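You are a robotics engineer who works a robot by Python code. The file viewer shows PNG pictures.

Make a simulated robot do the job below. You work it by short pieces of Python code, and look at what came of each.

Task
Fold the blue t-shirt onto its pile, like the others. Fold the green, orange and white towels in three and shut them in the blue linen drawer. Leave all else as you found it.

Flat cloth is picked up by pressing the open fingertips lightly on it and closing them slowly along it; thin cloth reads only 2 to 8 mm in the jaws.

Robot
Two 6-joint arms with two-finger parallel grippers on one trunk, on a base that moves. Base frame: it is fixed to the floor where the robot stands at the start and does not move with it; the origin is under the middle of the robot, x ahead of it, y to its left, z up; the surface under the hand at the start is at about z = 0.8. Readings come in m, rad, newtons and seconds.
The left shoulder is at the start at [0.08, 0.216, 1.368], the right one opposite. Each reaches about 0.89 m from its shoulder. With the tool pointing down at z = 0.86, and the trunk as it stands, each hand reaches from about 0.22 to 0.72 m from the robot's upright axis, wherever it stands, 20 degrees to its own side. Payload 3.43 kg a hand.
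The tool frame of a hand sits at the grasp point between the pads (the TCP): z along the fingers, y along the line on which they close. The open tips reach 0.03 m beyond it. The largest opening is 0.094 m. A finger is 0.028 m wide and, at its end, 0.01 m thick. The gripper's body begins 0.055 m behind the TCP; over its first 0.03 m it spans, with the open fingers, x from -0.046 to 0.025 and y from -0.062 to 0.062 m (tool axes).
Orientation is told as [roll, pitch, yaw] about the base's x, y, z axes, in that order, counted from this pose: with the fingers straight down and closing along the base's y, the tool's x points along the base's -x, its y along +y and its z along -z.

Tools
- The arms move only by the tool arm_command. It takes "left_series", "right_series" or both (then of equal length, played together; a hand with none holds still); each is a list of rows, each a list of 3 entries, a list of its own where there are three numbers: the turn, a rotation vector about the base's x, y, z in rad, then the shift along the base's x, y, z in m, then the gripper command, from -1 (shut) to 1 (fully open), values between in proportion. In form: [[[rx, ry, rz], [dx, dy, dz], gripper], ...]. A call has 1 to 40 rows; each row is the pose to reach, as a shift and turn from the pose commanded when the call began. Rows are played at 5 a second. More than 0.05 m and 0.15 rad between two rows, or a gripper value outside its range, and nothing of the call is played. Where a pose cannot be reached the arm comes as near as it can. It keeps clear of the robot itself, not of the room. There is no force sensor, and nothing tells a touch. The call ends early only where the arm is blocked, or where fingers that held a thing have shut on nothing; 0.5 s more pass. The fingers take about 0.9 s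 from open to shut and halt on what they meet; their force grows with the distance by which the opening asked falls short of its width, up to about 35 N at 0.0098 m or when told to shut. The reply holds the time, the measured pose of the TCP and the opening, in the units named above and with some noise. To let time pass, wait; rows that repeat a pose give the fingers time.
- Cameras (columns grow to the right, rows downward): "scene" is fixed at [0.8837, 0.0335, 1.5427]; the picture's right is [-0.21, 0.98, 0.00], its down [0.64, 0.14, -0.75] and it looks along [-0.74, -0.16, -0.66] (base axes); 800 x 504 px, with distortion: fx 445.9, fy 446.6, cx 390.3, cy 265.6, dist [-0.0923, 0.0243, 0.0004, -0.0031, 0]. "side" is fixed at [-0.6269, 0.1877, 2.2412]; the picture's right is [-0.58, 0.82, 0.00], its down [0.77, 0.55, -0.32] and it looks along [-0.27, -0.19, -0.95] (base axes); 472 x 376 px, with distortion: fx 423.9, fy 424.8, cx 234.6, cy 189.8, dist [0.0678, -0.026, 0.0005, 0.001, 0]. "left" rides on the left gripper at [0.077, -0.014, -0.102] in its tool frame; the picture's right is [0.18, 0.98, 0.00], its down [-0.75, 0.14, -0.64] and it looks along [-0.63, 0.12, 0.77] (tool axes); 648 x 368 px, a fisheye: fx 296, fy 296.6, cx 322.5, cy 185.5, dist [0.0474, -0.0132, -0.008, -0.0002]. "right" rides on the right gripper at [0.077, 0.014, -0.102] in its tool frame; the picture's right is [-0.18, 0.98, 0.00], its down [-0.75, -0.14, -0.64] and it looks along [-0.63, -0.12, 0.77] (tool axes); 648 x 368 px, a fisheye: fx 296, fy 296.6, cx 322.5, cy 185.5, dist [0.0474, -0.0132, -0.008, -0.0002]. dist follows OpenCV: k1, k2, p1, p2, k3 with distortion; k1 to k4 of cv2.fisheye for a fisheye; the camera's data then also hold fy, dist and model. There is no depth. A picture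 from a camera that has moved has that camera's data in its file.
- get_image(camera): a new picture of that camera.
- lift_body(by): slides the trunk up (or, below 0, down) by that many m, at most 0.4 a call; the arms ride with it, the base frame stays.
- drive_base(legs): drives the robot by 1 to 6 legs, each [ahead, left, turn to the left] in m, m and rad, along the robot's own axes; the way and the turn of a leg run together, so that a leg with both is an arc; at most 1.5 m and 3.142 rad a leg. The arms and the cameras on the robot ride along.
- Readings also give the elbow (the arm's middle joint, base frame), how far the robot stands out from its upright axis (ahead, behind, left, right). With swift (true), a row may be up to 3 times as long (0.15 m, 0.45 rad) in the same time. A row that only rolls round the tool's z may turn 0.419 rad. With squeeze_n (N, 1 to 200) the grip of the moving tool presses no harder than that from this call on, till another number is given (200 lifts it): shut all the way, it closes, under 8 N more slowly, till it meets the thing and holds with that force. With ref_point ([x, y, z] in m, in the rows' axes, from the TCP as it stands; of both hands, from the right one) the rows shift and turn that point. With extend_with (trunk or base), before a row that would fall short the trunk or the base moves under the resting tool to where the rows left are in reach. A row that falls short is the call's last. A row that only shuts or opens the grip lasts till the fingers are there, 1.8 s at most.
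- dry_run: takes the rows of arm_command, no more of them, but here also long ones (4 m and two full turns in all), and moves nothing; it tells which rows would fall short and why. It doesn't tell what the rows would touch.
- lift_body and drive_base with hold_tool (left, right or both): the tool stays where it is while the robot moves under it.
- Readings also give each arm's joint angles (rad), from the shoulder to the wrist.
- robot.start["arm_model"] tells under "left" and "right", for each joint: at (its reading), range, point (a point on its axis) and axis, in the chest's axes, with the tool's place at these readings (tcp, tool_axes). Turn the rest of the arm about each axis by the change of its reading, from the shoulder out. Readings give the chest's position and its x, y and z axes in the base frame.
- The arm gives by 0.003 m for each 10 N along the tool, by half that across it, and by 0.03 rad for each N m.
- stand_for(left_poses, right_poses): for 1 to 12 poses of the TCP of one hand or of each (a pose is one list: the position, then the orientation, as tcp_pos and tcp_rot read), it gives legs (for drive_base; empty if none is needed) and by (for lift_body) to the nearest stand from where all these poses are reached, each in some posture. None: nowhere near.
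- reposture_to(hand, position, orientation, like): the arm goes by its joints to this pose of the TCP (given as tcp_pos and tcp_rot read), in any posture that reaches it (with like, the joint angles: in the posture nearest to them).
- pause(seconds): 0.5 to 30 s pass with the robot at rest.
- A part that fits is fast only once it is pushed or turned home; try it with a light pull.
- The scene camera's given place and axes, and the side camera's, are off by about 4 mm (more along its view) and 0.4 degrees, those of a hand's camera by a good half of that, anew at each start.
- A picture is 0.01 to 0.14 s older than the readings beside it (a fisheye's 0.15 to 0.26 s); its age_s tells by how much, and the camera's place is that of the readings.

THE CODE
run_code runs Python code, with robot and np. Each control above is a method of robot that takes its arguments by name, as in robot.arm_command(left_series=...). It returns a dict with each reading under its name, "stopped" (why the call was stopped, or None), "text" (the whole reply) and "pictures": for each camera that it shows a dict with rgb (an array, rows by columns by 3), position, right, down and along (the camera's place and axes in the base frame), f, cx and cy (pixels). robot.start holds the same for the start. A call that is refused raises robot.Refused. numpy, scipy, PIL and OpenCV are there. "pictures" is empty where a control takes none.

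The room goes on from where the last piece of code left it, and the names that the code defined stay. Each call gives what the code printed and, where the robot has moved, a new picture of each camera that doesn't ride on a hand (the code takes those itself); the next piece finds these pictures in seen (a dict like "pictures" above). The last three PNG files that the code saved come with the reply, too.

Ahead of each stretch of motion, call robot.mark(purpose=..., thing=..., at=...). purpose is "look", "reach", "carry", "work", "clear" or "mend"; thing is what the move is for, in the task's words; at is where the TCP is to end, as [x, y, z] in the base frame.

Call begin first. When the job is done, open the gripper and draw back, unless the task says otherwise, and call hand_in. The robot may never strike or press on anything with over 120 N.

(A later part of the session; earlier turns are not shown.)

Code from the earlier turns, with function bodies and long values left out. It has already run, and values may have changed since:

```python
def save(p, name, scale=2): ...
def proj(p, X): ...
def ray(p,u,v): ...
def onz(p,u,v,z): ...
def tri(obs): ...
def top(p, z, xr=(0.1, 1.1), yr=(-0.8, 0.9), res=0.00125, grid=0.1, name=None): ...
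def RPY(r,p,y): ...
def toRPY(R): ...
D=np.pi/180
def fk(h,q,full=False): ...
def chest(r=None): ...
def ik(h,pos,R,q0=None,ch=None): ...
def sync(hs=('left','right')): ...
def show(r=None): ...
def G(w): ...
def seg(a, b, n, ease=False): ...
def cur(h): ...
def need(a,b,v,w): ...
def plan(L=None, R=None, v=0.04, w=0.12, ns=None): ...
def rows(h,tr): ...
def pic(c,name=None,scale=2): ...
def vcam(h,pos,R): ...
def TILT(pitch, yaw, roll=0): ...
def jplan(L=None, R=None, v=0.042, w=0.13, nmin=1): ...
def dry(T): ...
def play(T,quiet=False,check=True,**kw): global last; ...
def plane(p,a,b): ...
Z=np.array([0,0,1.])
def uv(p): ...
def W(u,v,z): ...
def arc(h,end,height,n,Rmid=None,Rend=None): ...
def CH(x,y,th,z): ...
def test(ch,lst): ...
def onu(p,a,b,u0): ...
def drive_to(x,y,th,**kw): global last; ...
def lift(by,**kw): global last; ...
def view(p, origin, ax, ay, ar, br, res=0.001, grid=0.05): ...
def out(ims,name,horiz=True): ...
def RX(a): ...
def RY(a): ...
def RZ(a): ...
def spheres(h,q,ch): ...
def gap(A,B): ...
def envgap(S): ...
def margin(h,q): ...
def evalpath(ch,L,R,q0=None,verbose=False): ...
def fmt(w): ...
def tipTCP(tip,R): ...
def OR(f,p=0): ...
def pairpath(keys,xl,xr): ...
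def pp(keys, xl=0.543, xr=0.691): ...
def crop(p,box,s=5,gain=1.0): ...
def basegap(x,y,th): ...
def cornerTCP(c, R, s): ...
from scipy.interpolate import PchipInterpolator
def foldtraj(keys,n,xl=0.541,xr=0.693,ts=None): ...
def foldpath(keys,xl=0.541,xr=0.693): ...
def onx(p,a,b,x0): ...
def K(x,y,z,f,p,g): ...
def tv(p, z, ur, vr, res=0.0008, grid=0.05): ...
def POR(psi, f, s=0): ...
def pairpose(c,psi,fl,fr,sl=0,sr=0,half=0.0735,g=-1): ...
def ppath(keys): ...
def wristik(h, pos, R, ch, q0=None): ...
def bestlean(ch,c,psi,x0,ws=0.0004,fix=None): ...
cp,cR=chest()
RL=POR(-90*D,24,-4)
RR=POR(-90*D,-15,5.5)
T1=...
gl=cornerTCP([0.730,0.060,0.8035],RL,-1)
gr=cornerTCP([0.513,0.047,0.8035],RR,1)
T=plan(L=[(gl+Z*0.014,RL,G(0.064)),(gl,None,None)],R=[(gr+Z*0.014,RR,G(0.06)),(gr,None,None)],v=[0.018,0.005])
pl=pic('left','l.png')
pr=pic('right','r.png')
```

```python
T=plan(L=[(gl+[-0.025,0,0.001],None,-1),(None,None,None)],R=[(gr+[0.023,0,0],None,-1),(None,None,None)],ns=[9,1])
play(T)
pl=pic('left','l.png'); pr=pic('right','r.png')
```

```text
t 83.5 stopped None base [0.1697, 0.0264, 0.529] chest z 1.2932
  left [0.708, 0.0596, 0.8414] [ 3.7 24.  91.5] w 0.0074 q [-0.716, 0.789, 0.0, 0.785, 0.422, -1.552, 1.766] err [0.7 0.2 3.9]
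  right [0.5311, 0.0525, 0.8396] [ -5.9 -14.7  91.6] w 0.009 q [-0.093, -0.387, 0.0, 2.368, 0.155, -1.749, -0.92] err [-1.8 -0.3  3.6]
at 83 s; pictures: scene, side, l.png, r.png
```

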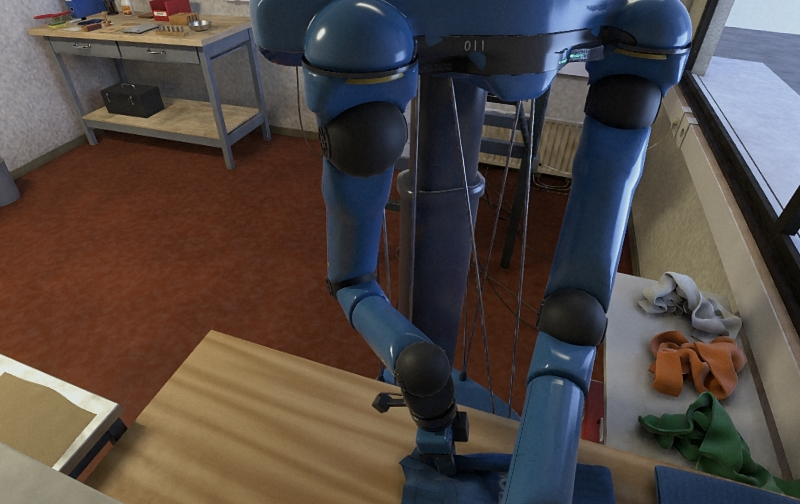

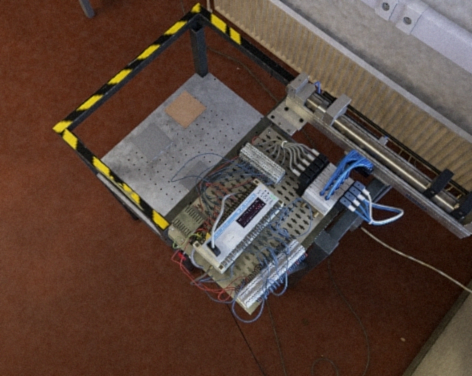

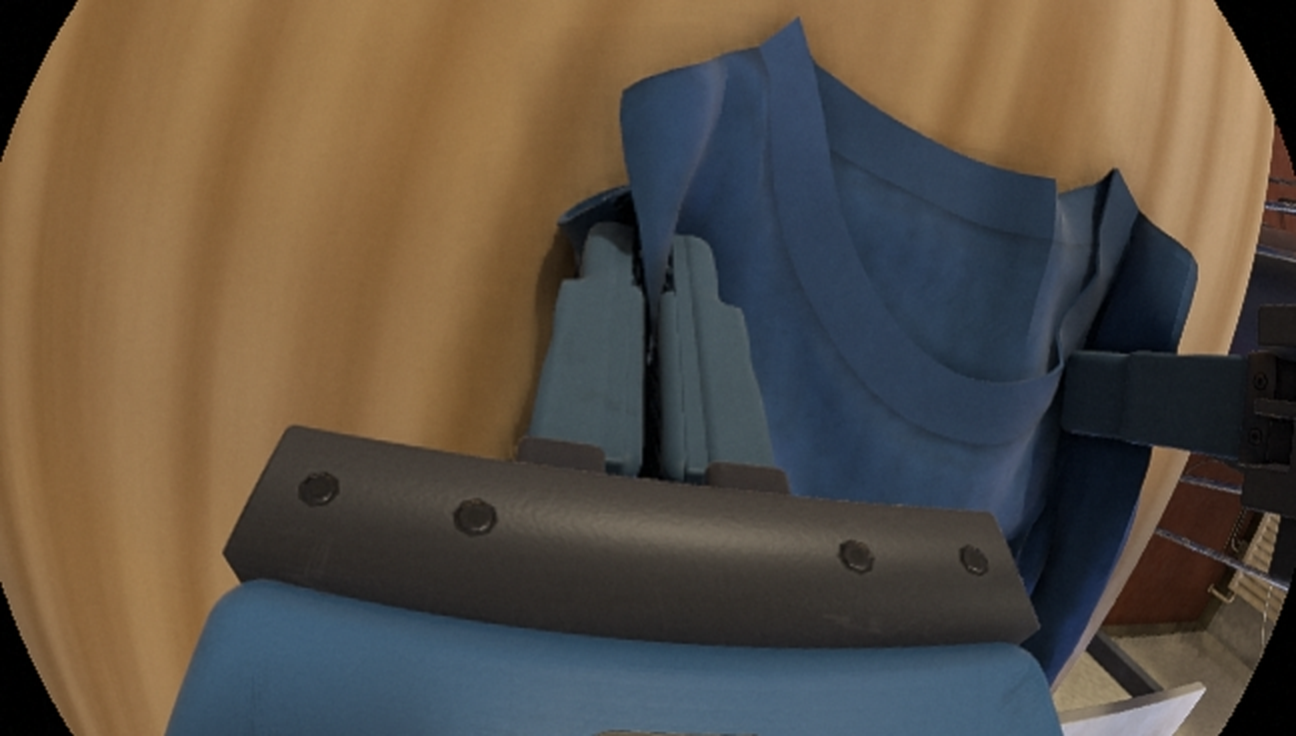

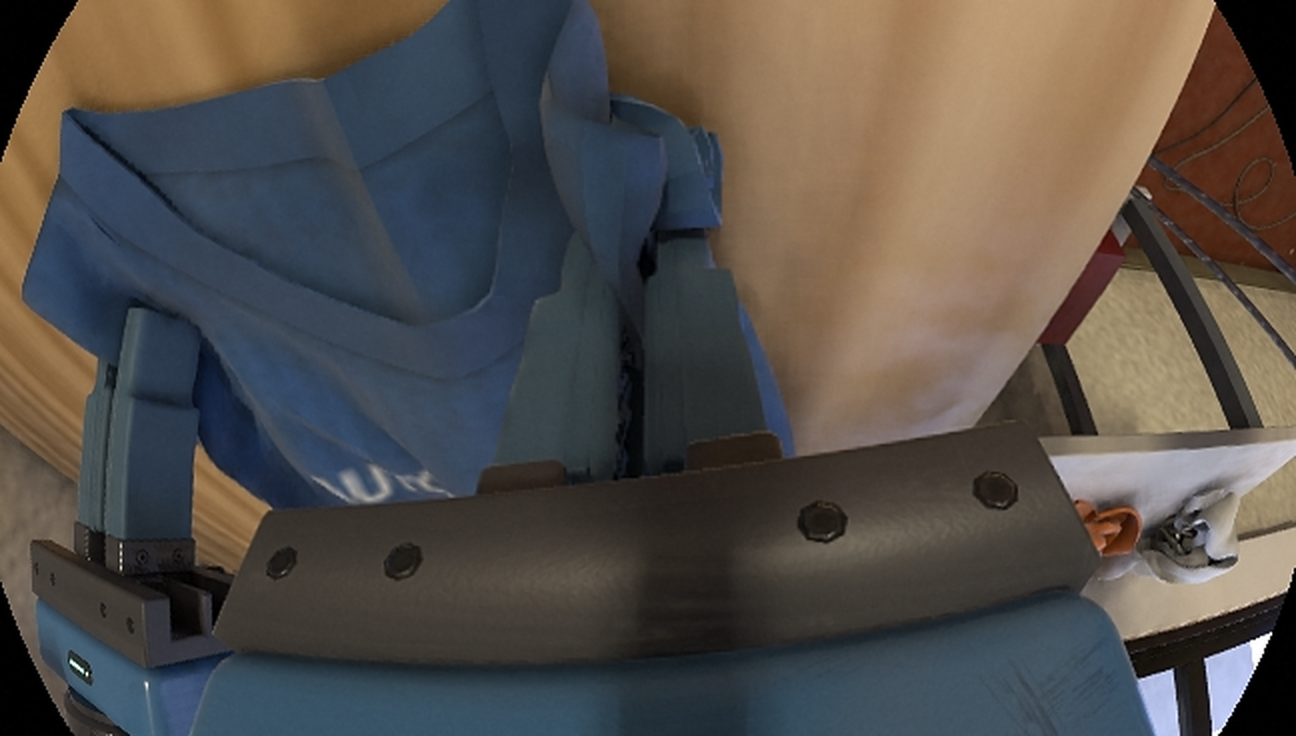

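```python
robot.mark(purpose='carry',thing='folded blue t-shirt to its pile',at=[0.78,0.585,0.885])
lift(0.055)
pl=pic('left','l.png'); pr=pic('right','r.png'); ps=pic('scene')
out(crop(ps,(360,340,640,504),4,1.5),'a.png')
```

```text
t 84.7 stopped None base [0.1698, 0.0264, 0.529] chest z 1.3483
  left [0.7072, 0.0595, 0.8919] [ 4.2 23.9 91.7] w 0.007 q [-0.716, 0.785, 0.0, 0.778, 0.422, -1.55, 1.766] err [0. 0. 0.]
  right [0.5328, 0.0523, 0.89] [ -5.7 -14.5  91.6] w 0.0086 q [-0.091, -0.389, 0.0, 2.358, 0.155, -1.738, -0.922] err [0. 0. 0.]
at 85 s; pictures: scene, side, l.png, r.png, a.png
```

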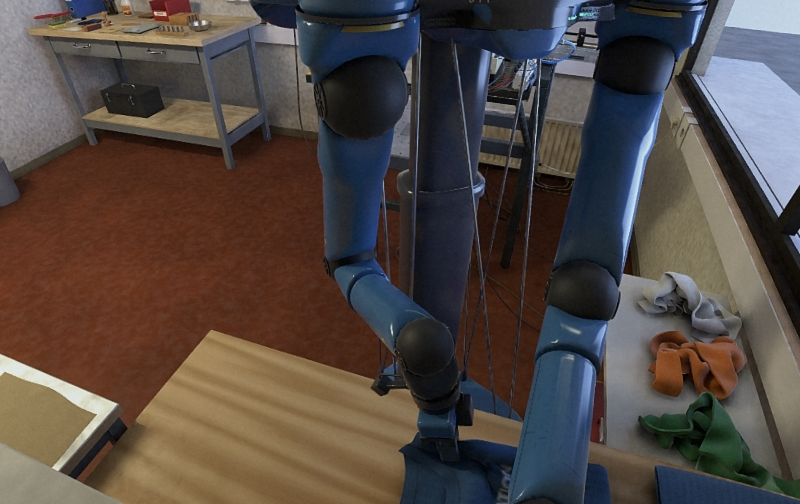

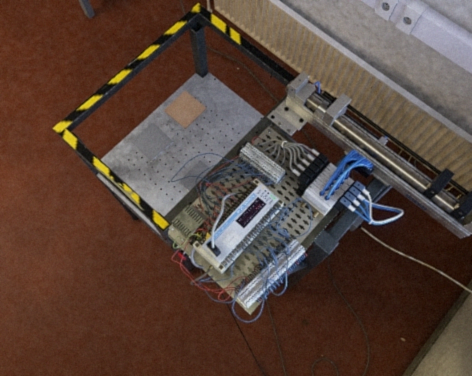

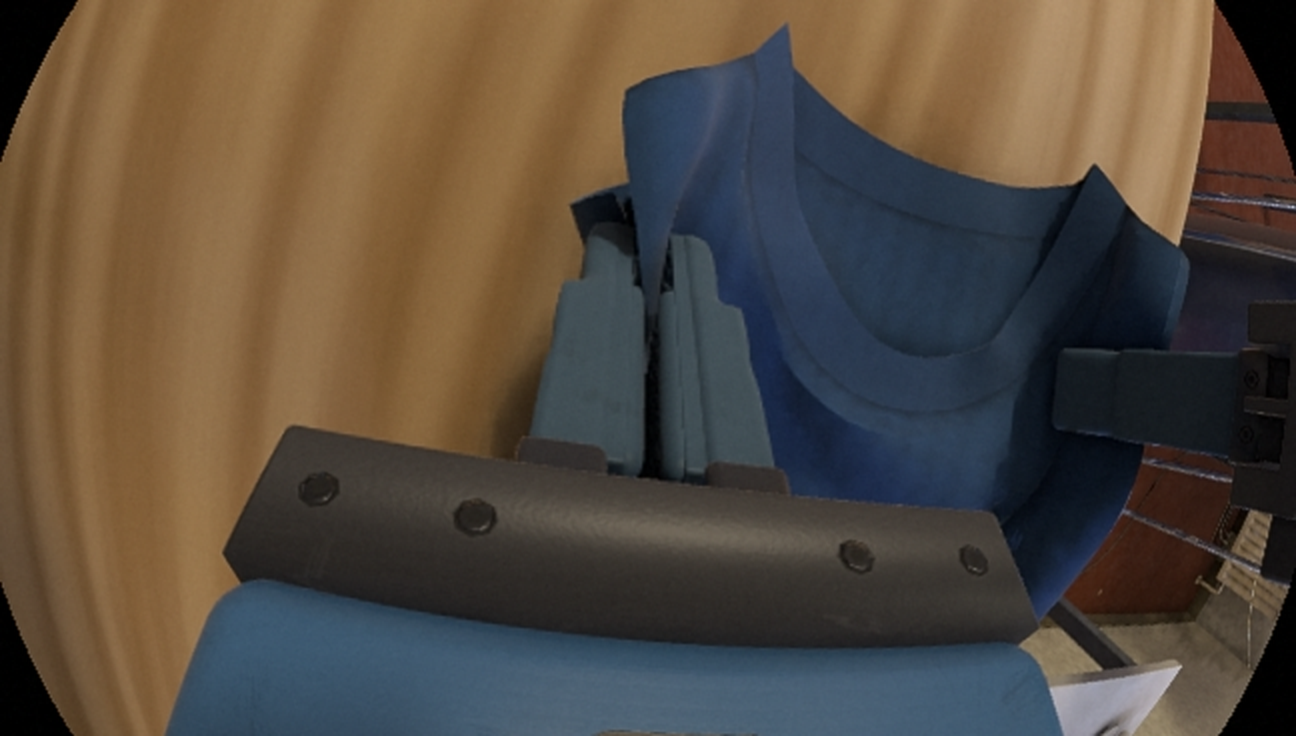

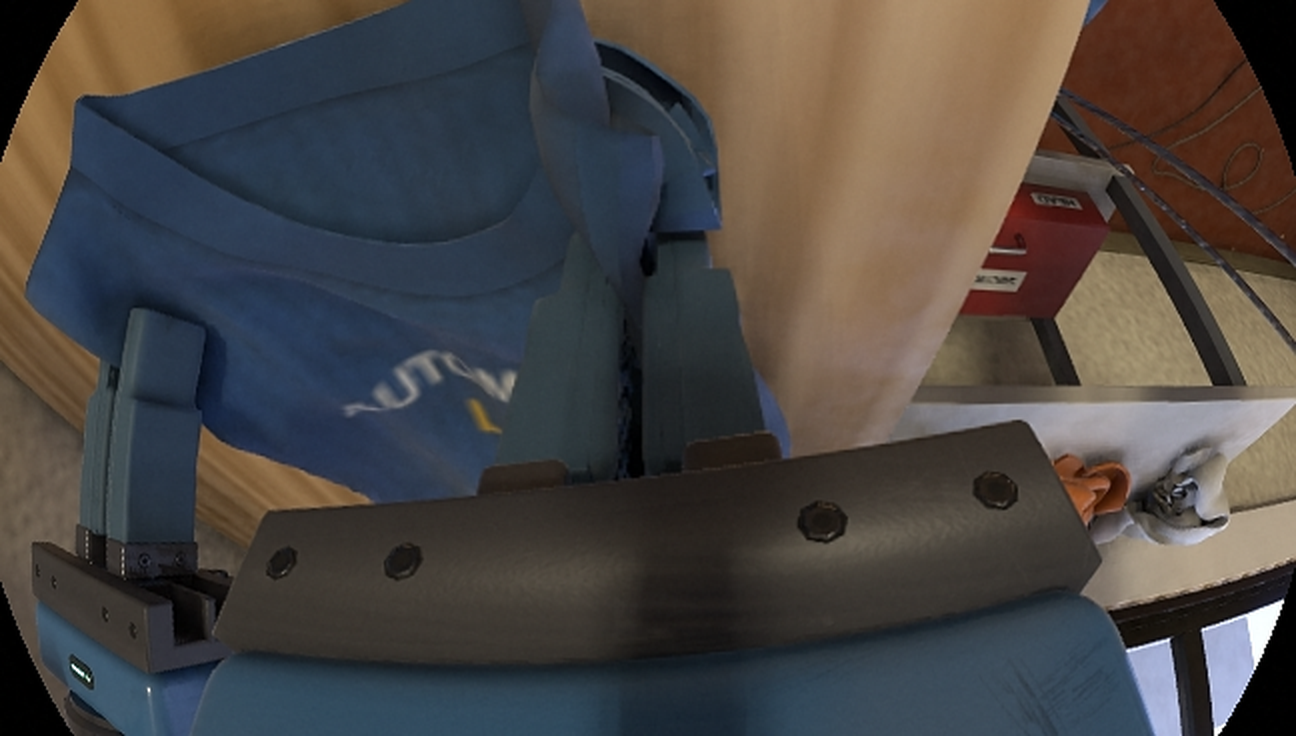

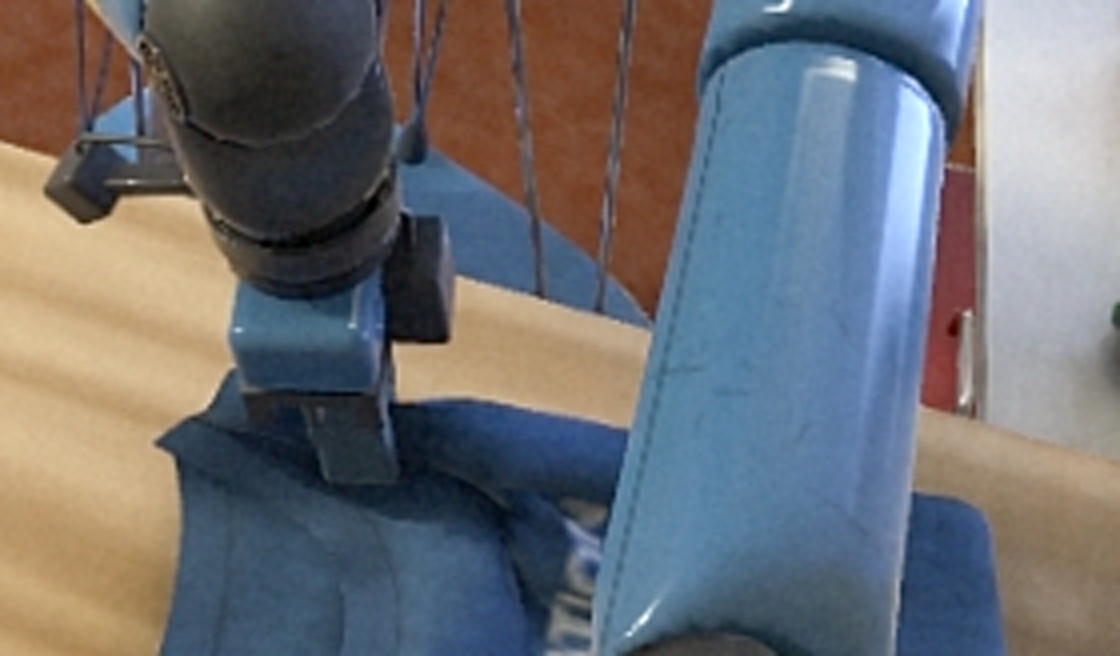

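```python
def pairpose(c,psi,fl,fr,sl=0,sr=0,half=0.0845,g=-1):
    c=np.asarray(c,float); lat=np.array([-np.sin(psi),np.cos(psi),0]); fw=np.array([np.cos(psi),np.sin(psi),0]); o=[]
    for k,f,s in ((1,fl,sl),(-1,fr,sr)):
        Rm=POR(psi,f,s); o.append((cornerTCP(c+k*half*lat-k*0.0065*fw,Rm,-k),Rm,g))
    return o
def pairtraj(keys,n,ts=None):
    keys=np.array(keys,float); t=np.linspace(0,1,len(keys)) if ts is None else ts
    f=PchipInterpolator(t,keys,axis=0); T={'left':[],'right':[]}
    for s in np.arange(1,n+1)/n:
        k=f(s); a,b=pairpose(k[:3],k[3]*D,*k[4:]); T['left'].append(a); T['right'].append(b)
    return T
lift(0.09)
print(pairpose((0.6205,0.0535,0.949),-90*D,24,-15,-4,5.5)[0][0],pairpose((0.6205,0.0535,0.949),-90*D,24,-15,-4,5.5)[1][0])
CK=[(0.6205,0.0535,0.949,-90,24,-15,-4,5.5),(0.635,0.17,1.0,-68,36,-3,0,16),(0.625,0.30,1.08,-42,46,20,0,31),(0.58,0.43,1.155,-20,53,48,0,27),(*W(0.455,0.60,1.165),-5.8,55,55,0,8)]
T=pairtraj(CK,26)
print(fmt(evalpath(chest(),T['left'][1::2],T['right'][1::2])),dry(T))
cp,cR=chest()
evalpath(chest(),*ppath([(*W(0.57,0.604,1.085),-5.8,48,46,0,8)]),verbose=True)
evalpath((cp-Z*0.13,cR),*ppath([(*W(0.57,0.604,0.955),-5.8,48,46,0,8),(*W(0.6975,0.607,0.85),-5.8,42,40,-2,9)]),verbose=True)
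```

```text
t 86.6 stopped None base [0.1697, 0.0264, 0.529] chest z 1.4376
  left [0.7076, 0.0595, 0.9815] [ 4.2 23.9 91.7] w 0.007 q [-0.716, 0.787, 0.0, 0.777, 0.422, -1.548, 1.765] err [0. 0. 0.]
  right [0.5329, 0.0521, 0.9795] [ -5.7 -14.5  91.6] w 0.0086 q [-0.091, -0.389, 0.0, 2.358, 0.154, -1.74, -0.923] err [0. 0. 0.]
[0.70730899 0.05941246 0.98202005] [0.53287531 0.05275839 0.98145115]
err 0.000 marg 0.07 gap 0.020 env 0.069 wall right hand would fall short: row 19, 20, 21, 22, 23, 24, 25, 26 (row 19: the arm would meet the robot's body; short by 0.007 m and 0.017 rad; no clear posture reaches the last pose from here; it does with the base -0.141 m ahead and 0.141 to the left and the trunk moved by -0.3; with extend_with the robot looks for a place from which the rows are in reach)
left [0.632 0.612 1.115] [ 0.29  0.52  0.    1.52  0.64 -1.47  2.35] 0.000 0.065 wall | right [0.609 0.443 1.096] [-0.84  0.67  0.    1.21 -0.79 -1.62 -1.76] 0.000 0.243 wall | gap 0.032
left [0.632 0.612 0.985] [ 0.29  0.52  0.    1.52  0.64 -1.47  2.35] 0.000 0.065 wall | right [0.609 0.443 0.966] [-0.84  0.67  0.    1.21 -0.79 -1.62 -1.76] 0.000 0.138 pile | gap 0.032
left [0.762 0.6   0.882] [ 0.1   0.89  0.    0.57  0.6  -0.98  2.2 ] 0.000 0.058 wall | right [0.737 0.429 0.864] [-0.6   0.77  0.    0.75 -0.65 -1.19 -1.71] 0.000 0.044 pile | gap 0.057
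at 87 s; pictures: scene, side
```

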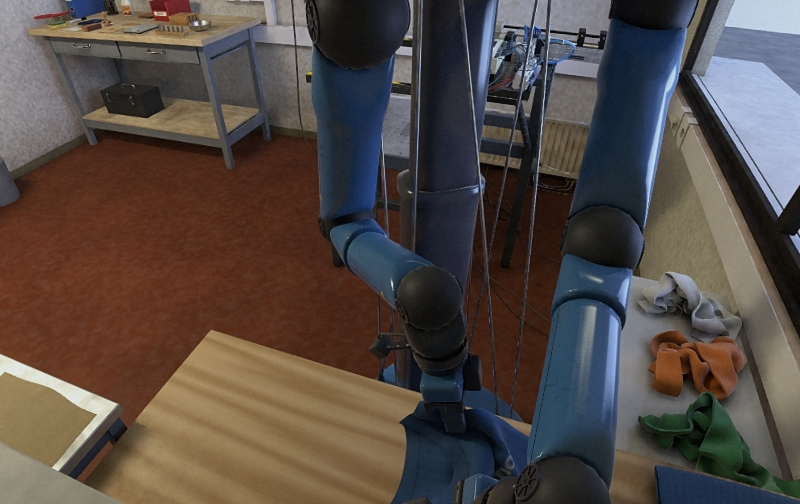

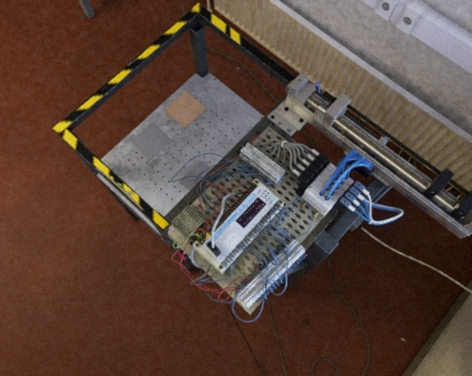

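```python
for k4,k5 in [((0.60,0.43,1.14,-22,50,35,0,30),(*W(0.46,0.60,1.15),-5.8,52,45,0,20)),
              ((0.62,0.43,1.14,-22,50,35,0,25),(*W(0.47,0.60,1.145),-5.8,50,42,0,10)),
              ((0.62,0.43,1.14,-22,50,30,0,30),(*W(0.45,0.60,1.14),-5.8,50,30,0,30)),
              ((0.62,0.43,1.14,-22,50,30,0,35),(*W(0.45,0.60,1.14),-5.8,50,25,0,40)),
              ((0.62,0.43,1.14,-22,50,35,0,25),(*W(0.50,0.60,1.14),-5.8,50,42,0,10))]:
    T=pairtraj(CK[:3]+[k4,k5],26); w=evalpath(chest(),T['left'][1::3]+T['left'][-1:],T['right'][1::3]+T['right'][-1:])
    print(fmt(w),np.round(w['q']['right'],2),dry(T)[:170])
```

```text
err 0.000 marg 0.07 gap 0.060 env 0.069 wall [-1.04  0.63  0.    1.48 -0.83 -1.76 -1.65] right hand would fall short: row 25, 26 (row 25: the arm would meet the robot's body; short by 0.016 m and 0.052 rad; no clear posture reaches the last pose from here; it
err 0.000 marg 0.07 gap 0.051 env 0.069 wall [-1.    0.7   0.    1.38 -0.78 -1.86 -1.76] right hand would fall short: row 26 (row 26: the arm would meet the robot's body; short by 0.004 m and 0.017 rad; no clear posture reaches the last pose from here; it doe
err 0.000 marg 0.06 gap 0.076 env 0.069 wall [-0.97  0.53  0.    1.71 -0.54 -1.71 -1.62] every row is in reach
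err 0.000 marg 0.06 gap 0.076 env 0.069 wall [-0.94  0.43  0.    1.84 -0.43 -1.57 -1.57] every row is in reach
err 0.000 marg 0.07 gap 0.053 env 0.069 wall [-0.95  0.69  0.    1.38 -0.76 -1.82 -1.79] every row is in reach
at 87 s; pictures: scene, side
```

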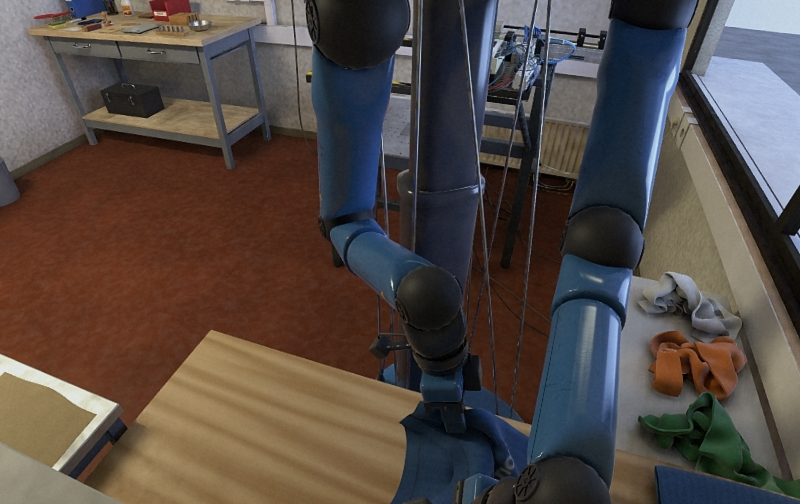

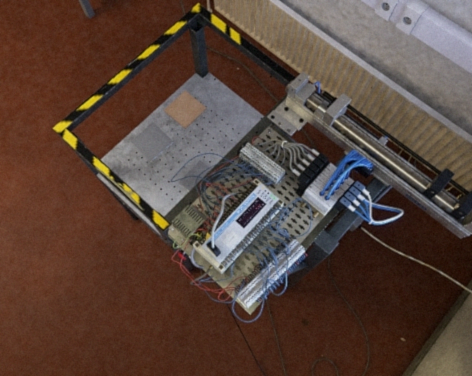

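```python
CK=[(0.6205,0.0535,0.949,-90,24,-15,-4,5.5),(0.645,0.15,1.04,-70,34,-8,2,26),(0.65,0.28,1.145,-45,44,12,2,44),(0.61,0.43,1.16,-22,50,26,0,42),(*W(0.435,0.60,1.16),-5.8,52,25,0,40)]
T=pairtraj(CK,28); w=evalpath(chest(),T['left'][::3],T['right'][::3])
print(fmt(w),np.round(w['q']['right'],2),dry(T)[:300])
```

```text
err 0.000 marg 0.05 gap 0.077 env 0.069 wall [-0.97  0.46  0.    1.86 -0.45 -1.62 -1.57] every row is in reach
at 87 s; pictures: scene, side
```

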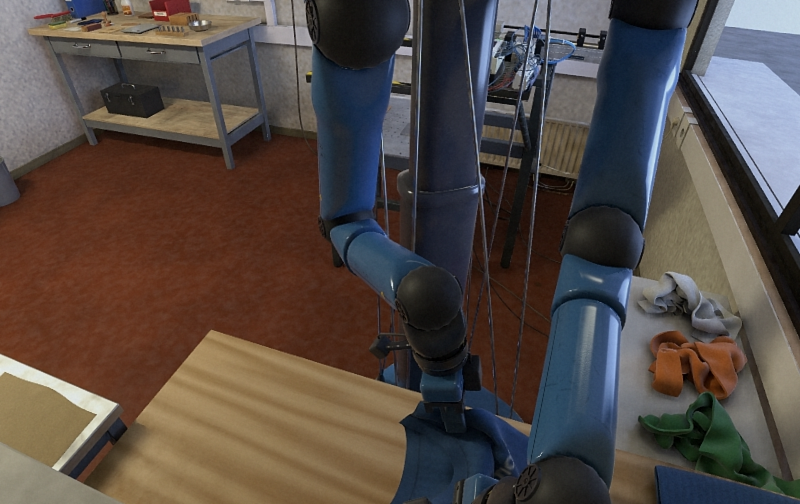

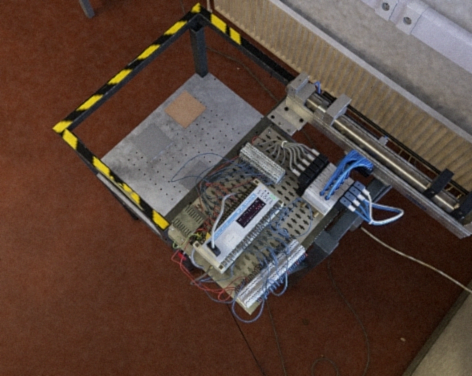

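```python
T=pairtraj(CK,30,ts=np.array([0,0.24,0.48,0.72,1]))
play(T)
pl=pic('left','l.png'); pr=pic('right','r.png'); ps=pic('scene')
out(crop(ps,(540,240,800,504),4,1.3),'a.png')
```

```text
t 94.2 stopped None base [0.1697, 0.0264, 0.529] chest z 1.4376
  left [0.4944, 0.6249, 1.1907] [1.000e-01 5.190e+01 1.743e+02] w 0.0066 q [0.557, 0.426, 0.0, 1.916, 0.845, -1.792, 2.393] err [-0.9 -0.8  1.2]
  right [0.4788, 0.4435, 1.177] [-43.1  18.5 157.4] w 0.0082 q [-0.969, 0.459, 0.0, 1.864, -0.45, -1.623, -1.569] err [-0.7 -0.2  0.7]
at 95 s; pictures: scene, side, l.png, r.png, a.png
```

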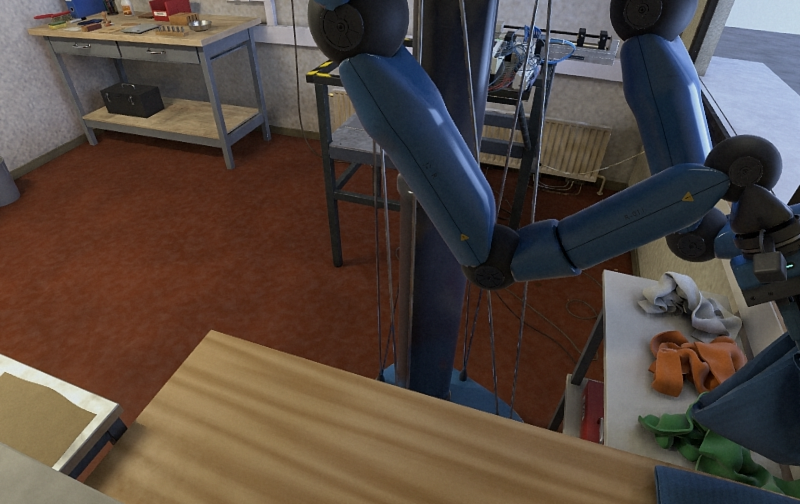

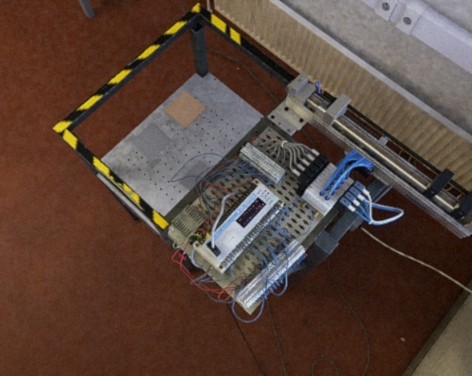

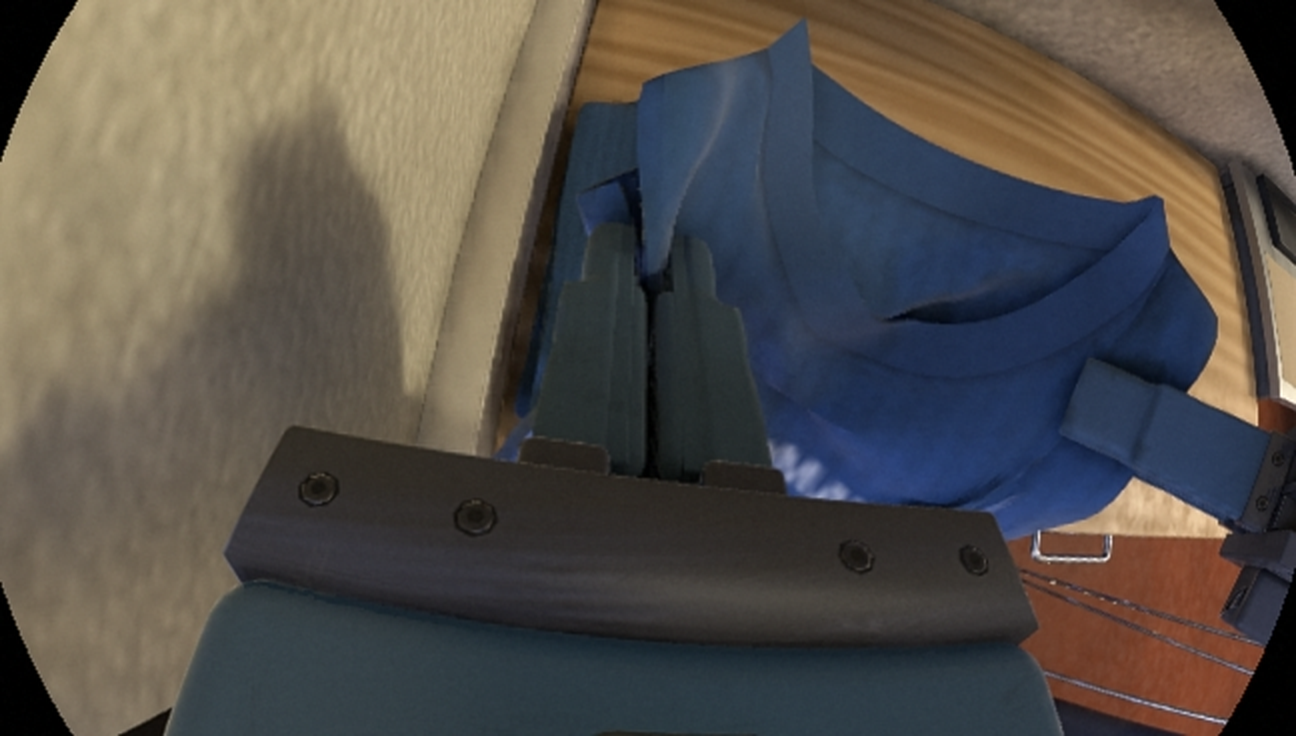

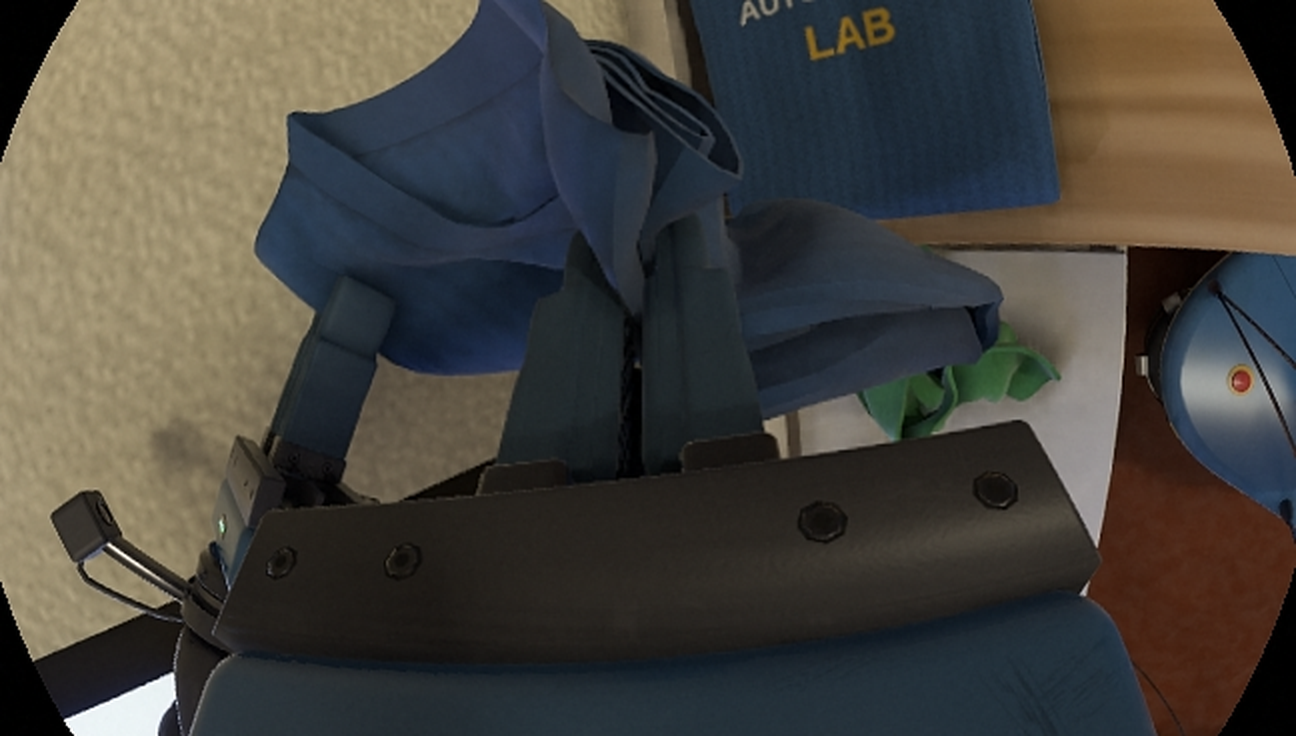

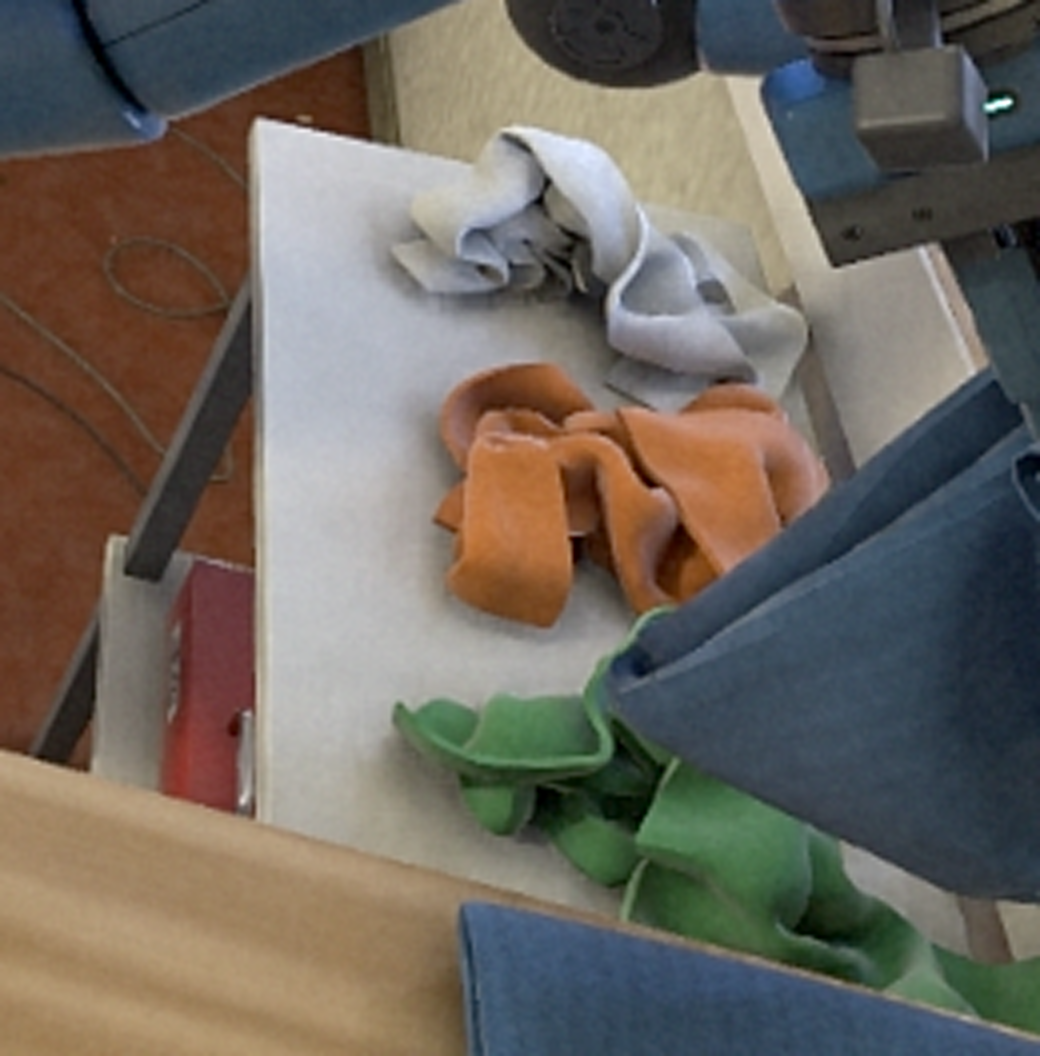

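```python
show()
X,e=tri([(ps,692,412),(pr,1000/2,303/2)]); print('fold right corner',X,uv(X),e)
for a,b in [(740,446),(780,463),(798,465)]:
    Y=onz(ps,a,b,X[2]-0.01); print(uv(Y))
print('pile corner',uv(onz(pr,1060/2,200/2,0.825)),uv(onz(pr,1030/2,5/2,0.83)),uv(onz(pr,880/2,219/2,0.825)))
L8,R8=pl,pr
print('handle',uv(onz(pl,1036/2,560/2,0.72)),uv(onz(pl,1110/2,560/2,0.72)))
```

```text
t 94.2 stopped None base [0.1697, 0.0264, 0.529] chest z 1.4376
  left [0.4944, 0.6249, 1.1907] [1.000e-01 5.190e+01 1.743e+02] w 0.0066 q [0.557, 0.426, 0.0, 1.916, 0.845, -1.792, 2.393] err [-0.9 -0.8  1.2]
  right [0.4788, 0.4435, 1.177] [-43.1  18.5 157.4] w 0.0082 q [-0.969, 0.459, 0.0, 1.864, -0.45, -1.623, -1.569] err [-0.7 -0.2  0.7]
fold right corner [0.43433735 0.43059642 0.92447272] [0.3757 0.4826] [array([-1.6, -1. ]), array([-2. , -1.2])]
[0.4101 0.5569]
[0.4217 0.6119]
[0.4167 0.6385]
pile corner [0.4254 0.4552] [0.5567 0.4584] [0.4155 0.5928]
handle [0.3526 0.0907] [ 0.3541 -0.0725]
at 95 s; pictures: none, as the robot has not moved
```

```python
LK=[(*W(0.435,0.60,1.16),-5.8,52,25,0,40),(*W(0.468,0.60,1.10),-5.8,50,26,0,35),(*W(0.53,0.601,1.07),-5.8,48,30,0,26),(*W(0.60,0.603,1.04),-5.8,47,35,0,18)]
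T=pairtraj(LK,13)
print(fmt(evalpath(chest(),T['left'][::3],T['right'][::3])),dry(T))
cp,cR=chest()
evalpath((cp-Z*0.11,cR),*ppath([(*W(0.60,0.603,0.93),-5.8,47,35,0,18),(*W(0.6975,0.607,0.852),-5.8,44,38,0,10)]),verbose=True)
play(T)
lift(-0.11)
pl=pic('left','l.png'); pr=pic('right','r.png'); ps=pic('scene')
out(crop(ps,(600,380,800,504),5,1.3),'a.png')
```

```text
err 0.000 marg 0.25 gap 0.067 env 0.066 wall every row is in reach
left [0.662 0.607 0.961] [ 0.24  0.54  0.    1.35  0.61 -1.33  2.3 ] 0.000 0.066 wall | right [0.641 0.434 0.946] [-0.72  0.57  0.    1.32 -0.53 -1.46 -1.75] 0.000 0.126 pile | gap 0.067
left [0.761 0.599 0.883] [ 0.1   0.86  0.    0.54  0.64 -0.89  2.13] 0.000 0.059 pile | right [0.738 0.428 0.867] [-0.58  0.77  0.    0.7  -0.62 -1.14 -1.7 ] 0.000 0.050 pile | gap 0.055
t 98.5 stopped None base [0.1698, 0.0264, 0.529] chest z 1.4376
  left [0.6608, 0.6067, 1.0715] [  0.   47.  174.1] w 0.0066 q [0.237, 0.536, 0.0, 1.36, 0.611, -1.34, 2.304] err [-1.2 -0.6  0.8]
  right [0.6406, 0.4343, 1.0566] [-22.   32.9 161.7] w 0.0082 q [-0.719, 0.567, 0.0, 1.321, -0.531, -1.457, -1.745] err [-0.5 -0.1  0.9]
t 100.5 stopped None base [0.1698, 0.0264, 0.529] chest z 1.3284
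  left [0.6604, 0.6067, 0.9626] [  0.   47.  174.1] w 0.0066 q [0.237, 0.536, 0.0, 1.361, 0.611, -1.34, 2.304] err [0. 0. 0.]
  right [0.6404, 0.434, 0.9477] [-22.   32.9 161.7] w 0.0082 q [-0.719, 0.567, 0.0, 1.325, -0.531, -1.457, -1.745] err [0. 0. 0.]
at 101 s; pictures: scene, side, l.png, r.png, a.png
```

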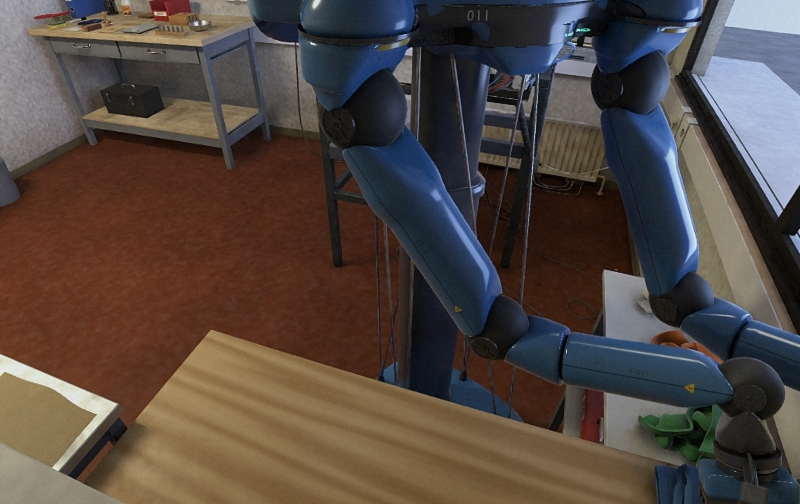

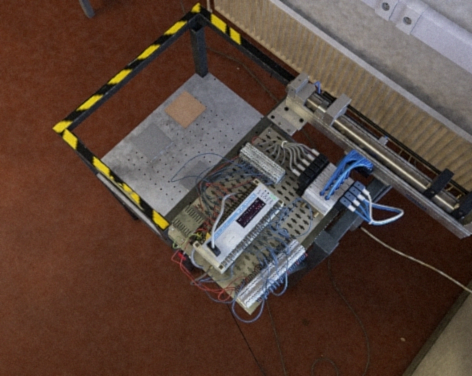

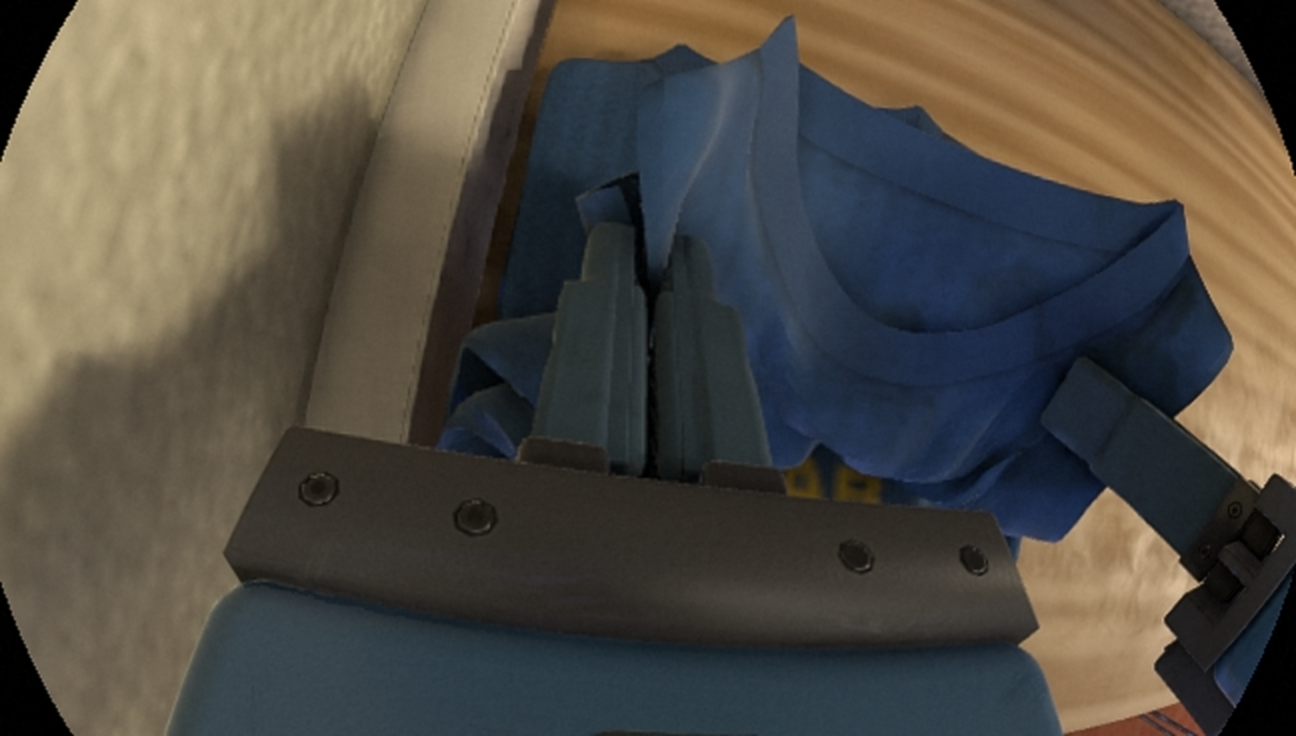

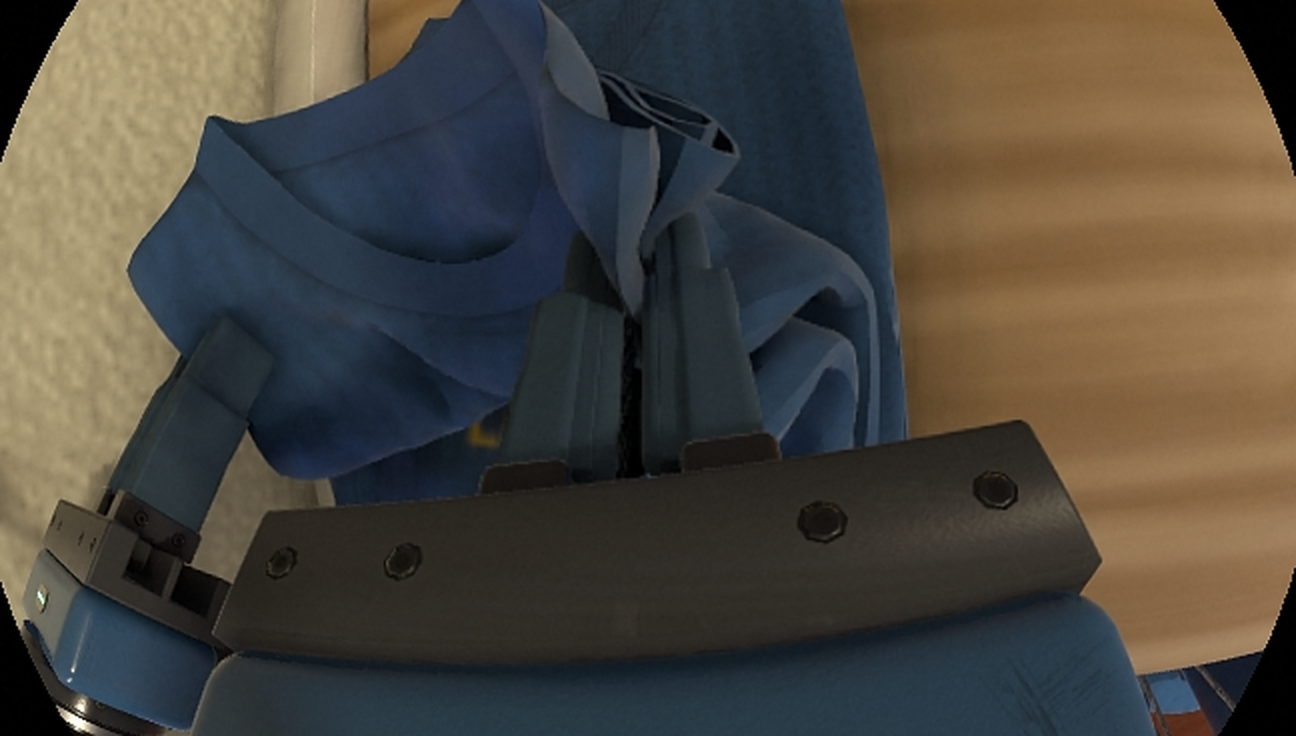

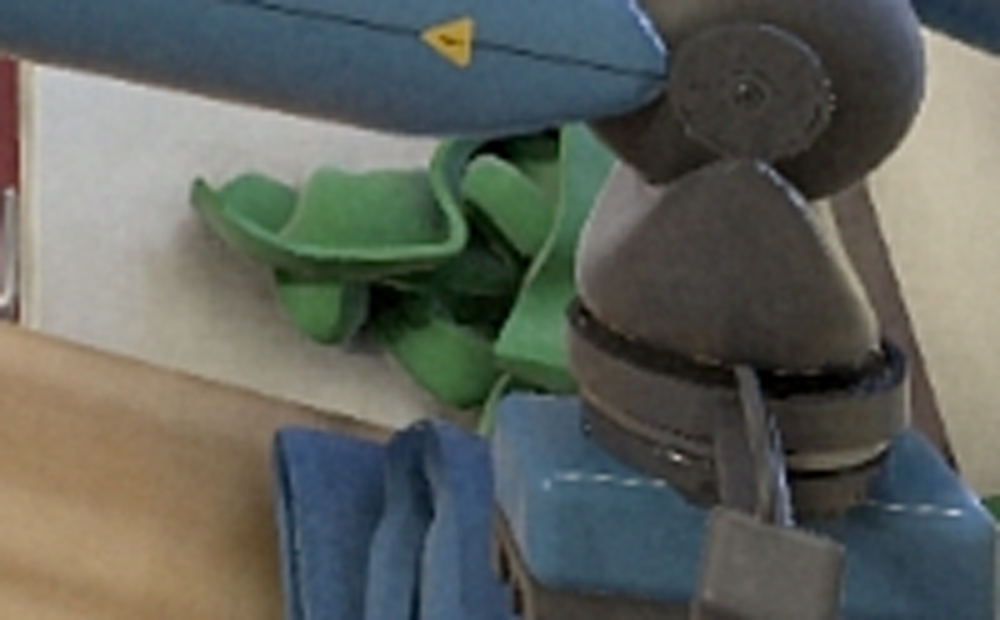

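```python
print('fold right',uv(onz(ps,685,464,0.852)),'right side',uv(onz(ps,674,500,0.84)),uv(onz(pr,876/2,400/2,0.842)),'left side',uv(onz(pl,462/2,350/2,0.845)),'pile left',uv(onz(pl,500/2,300/2,0.83)),uv(onz(pl,552/2,68/2,0.83)),'pile right',uv(onz(pr,905/2,380/2,0.828)))
print('pile collar',uv(onz(pl,683/2,44/2,0.832)),uv(onz(pl,920/2,106/2,0.832)))
LK=[(*W(0.60,0.603,0.931),-5.8,47,35,0,18),(*W(0.655,0.601,0.897),-5.8,45,36,0,14),(*W(0.695,0.600,0.862),-5.8,44,38,0,10)]
T=pairtraj(LK,8)
play(T)
pl=pic('left','l.png'); pr=pic('right','r.png'); ps=pic('scene')
out(crop(ps,(600,380,800,504),5,1.3),'a.png')
```

```text
fold right [0.4263 0.4996] right side [0.4867 0.4814] [0.5451 0.4695] left side [0.5841 0.7488] pile left [0.6107 0.7394] [0.734  0.7408] pile right [0.5496 0.4583]
pile collar [0.7639 0.6775] [0.7689 0.5366]
t 103.6 stopped None base [0.1697, 0.0264, 0.529] chest z 1.3284
  left [0.7584, 0.5919, 0.8922] [  0.   44.3 174.4] w 0.0066 q [0.096, 0.81, 0.0, 0.665, 0.607, -0.942, 2.19] err [ 1.  -0.1 -1.1]
  right [0.7327, 0.4237, 0.8809] [-12.5  37.1 166.9] w 0.0082 q [-0.585, 0.73, 0.0, 0.824, -0.595, -1.204, -1.756] err [-1.7  1.9  4.1]
at 104 s; pictures: scene, side, l.png, r.png, a.png
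```

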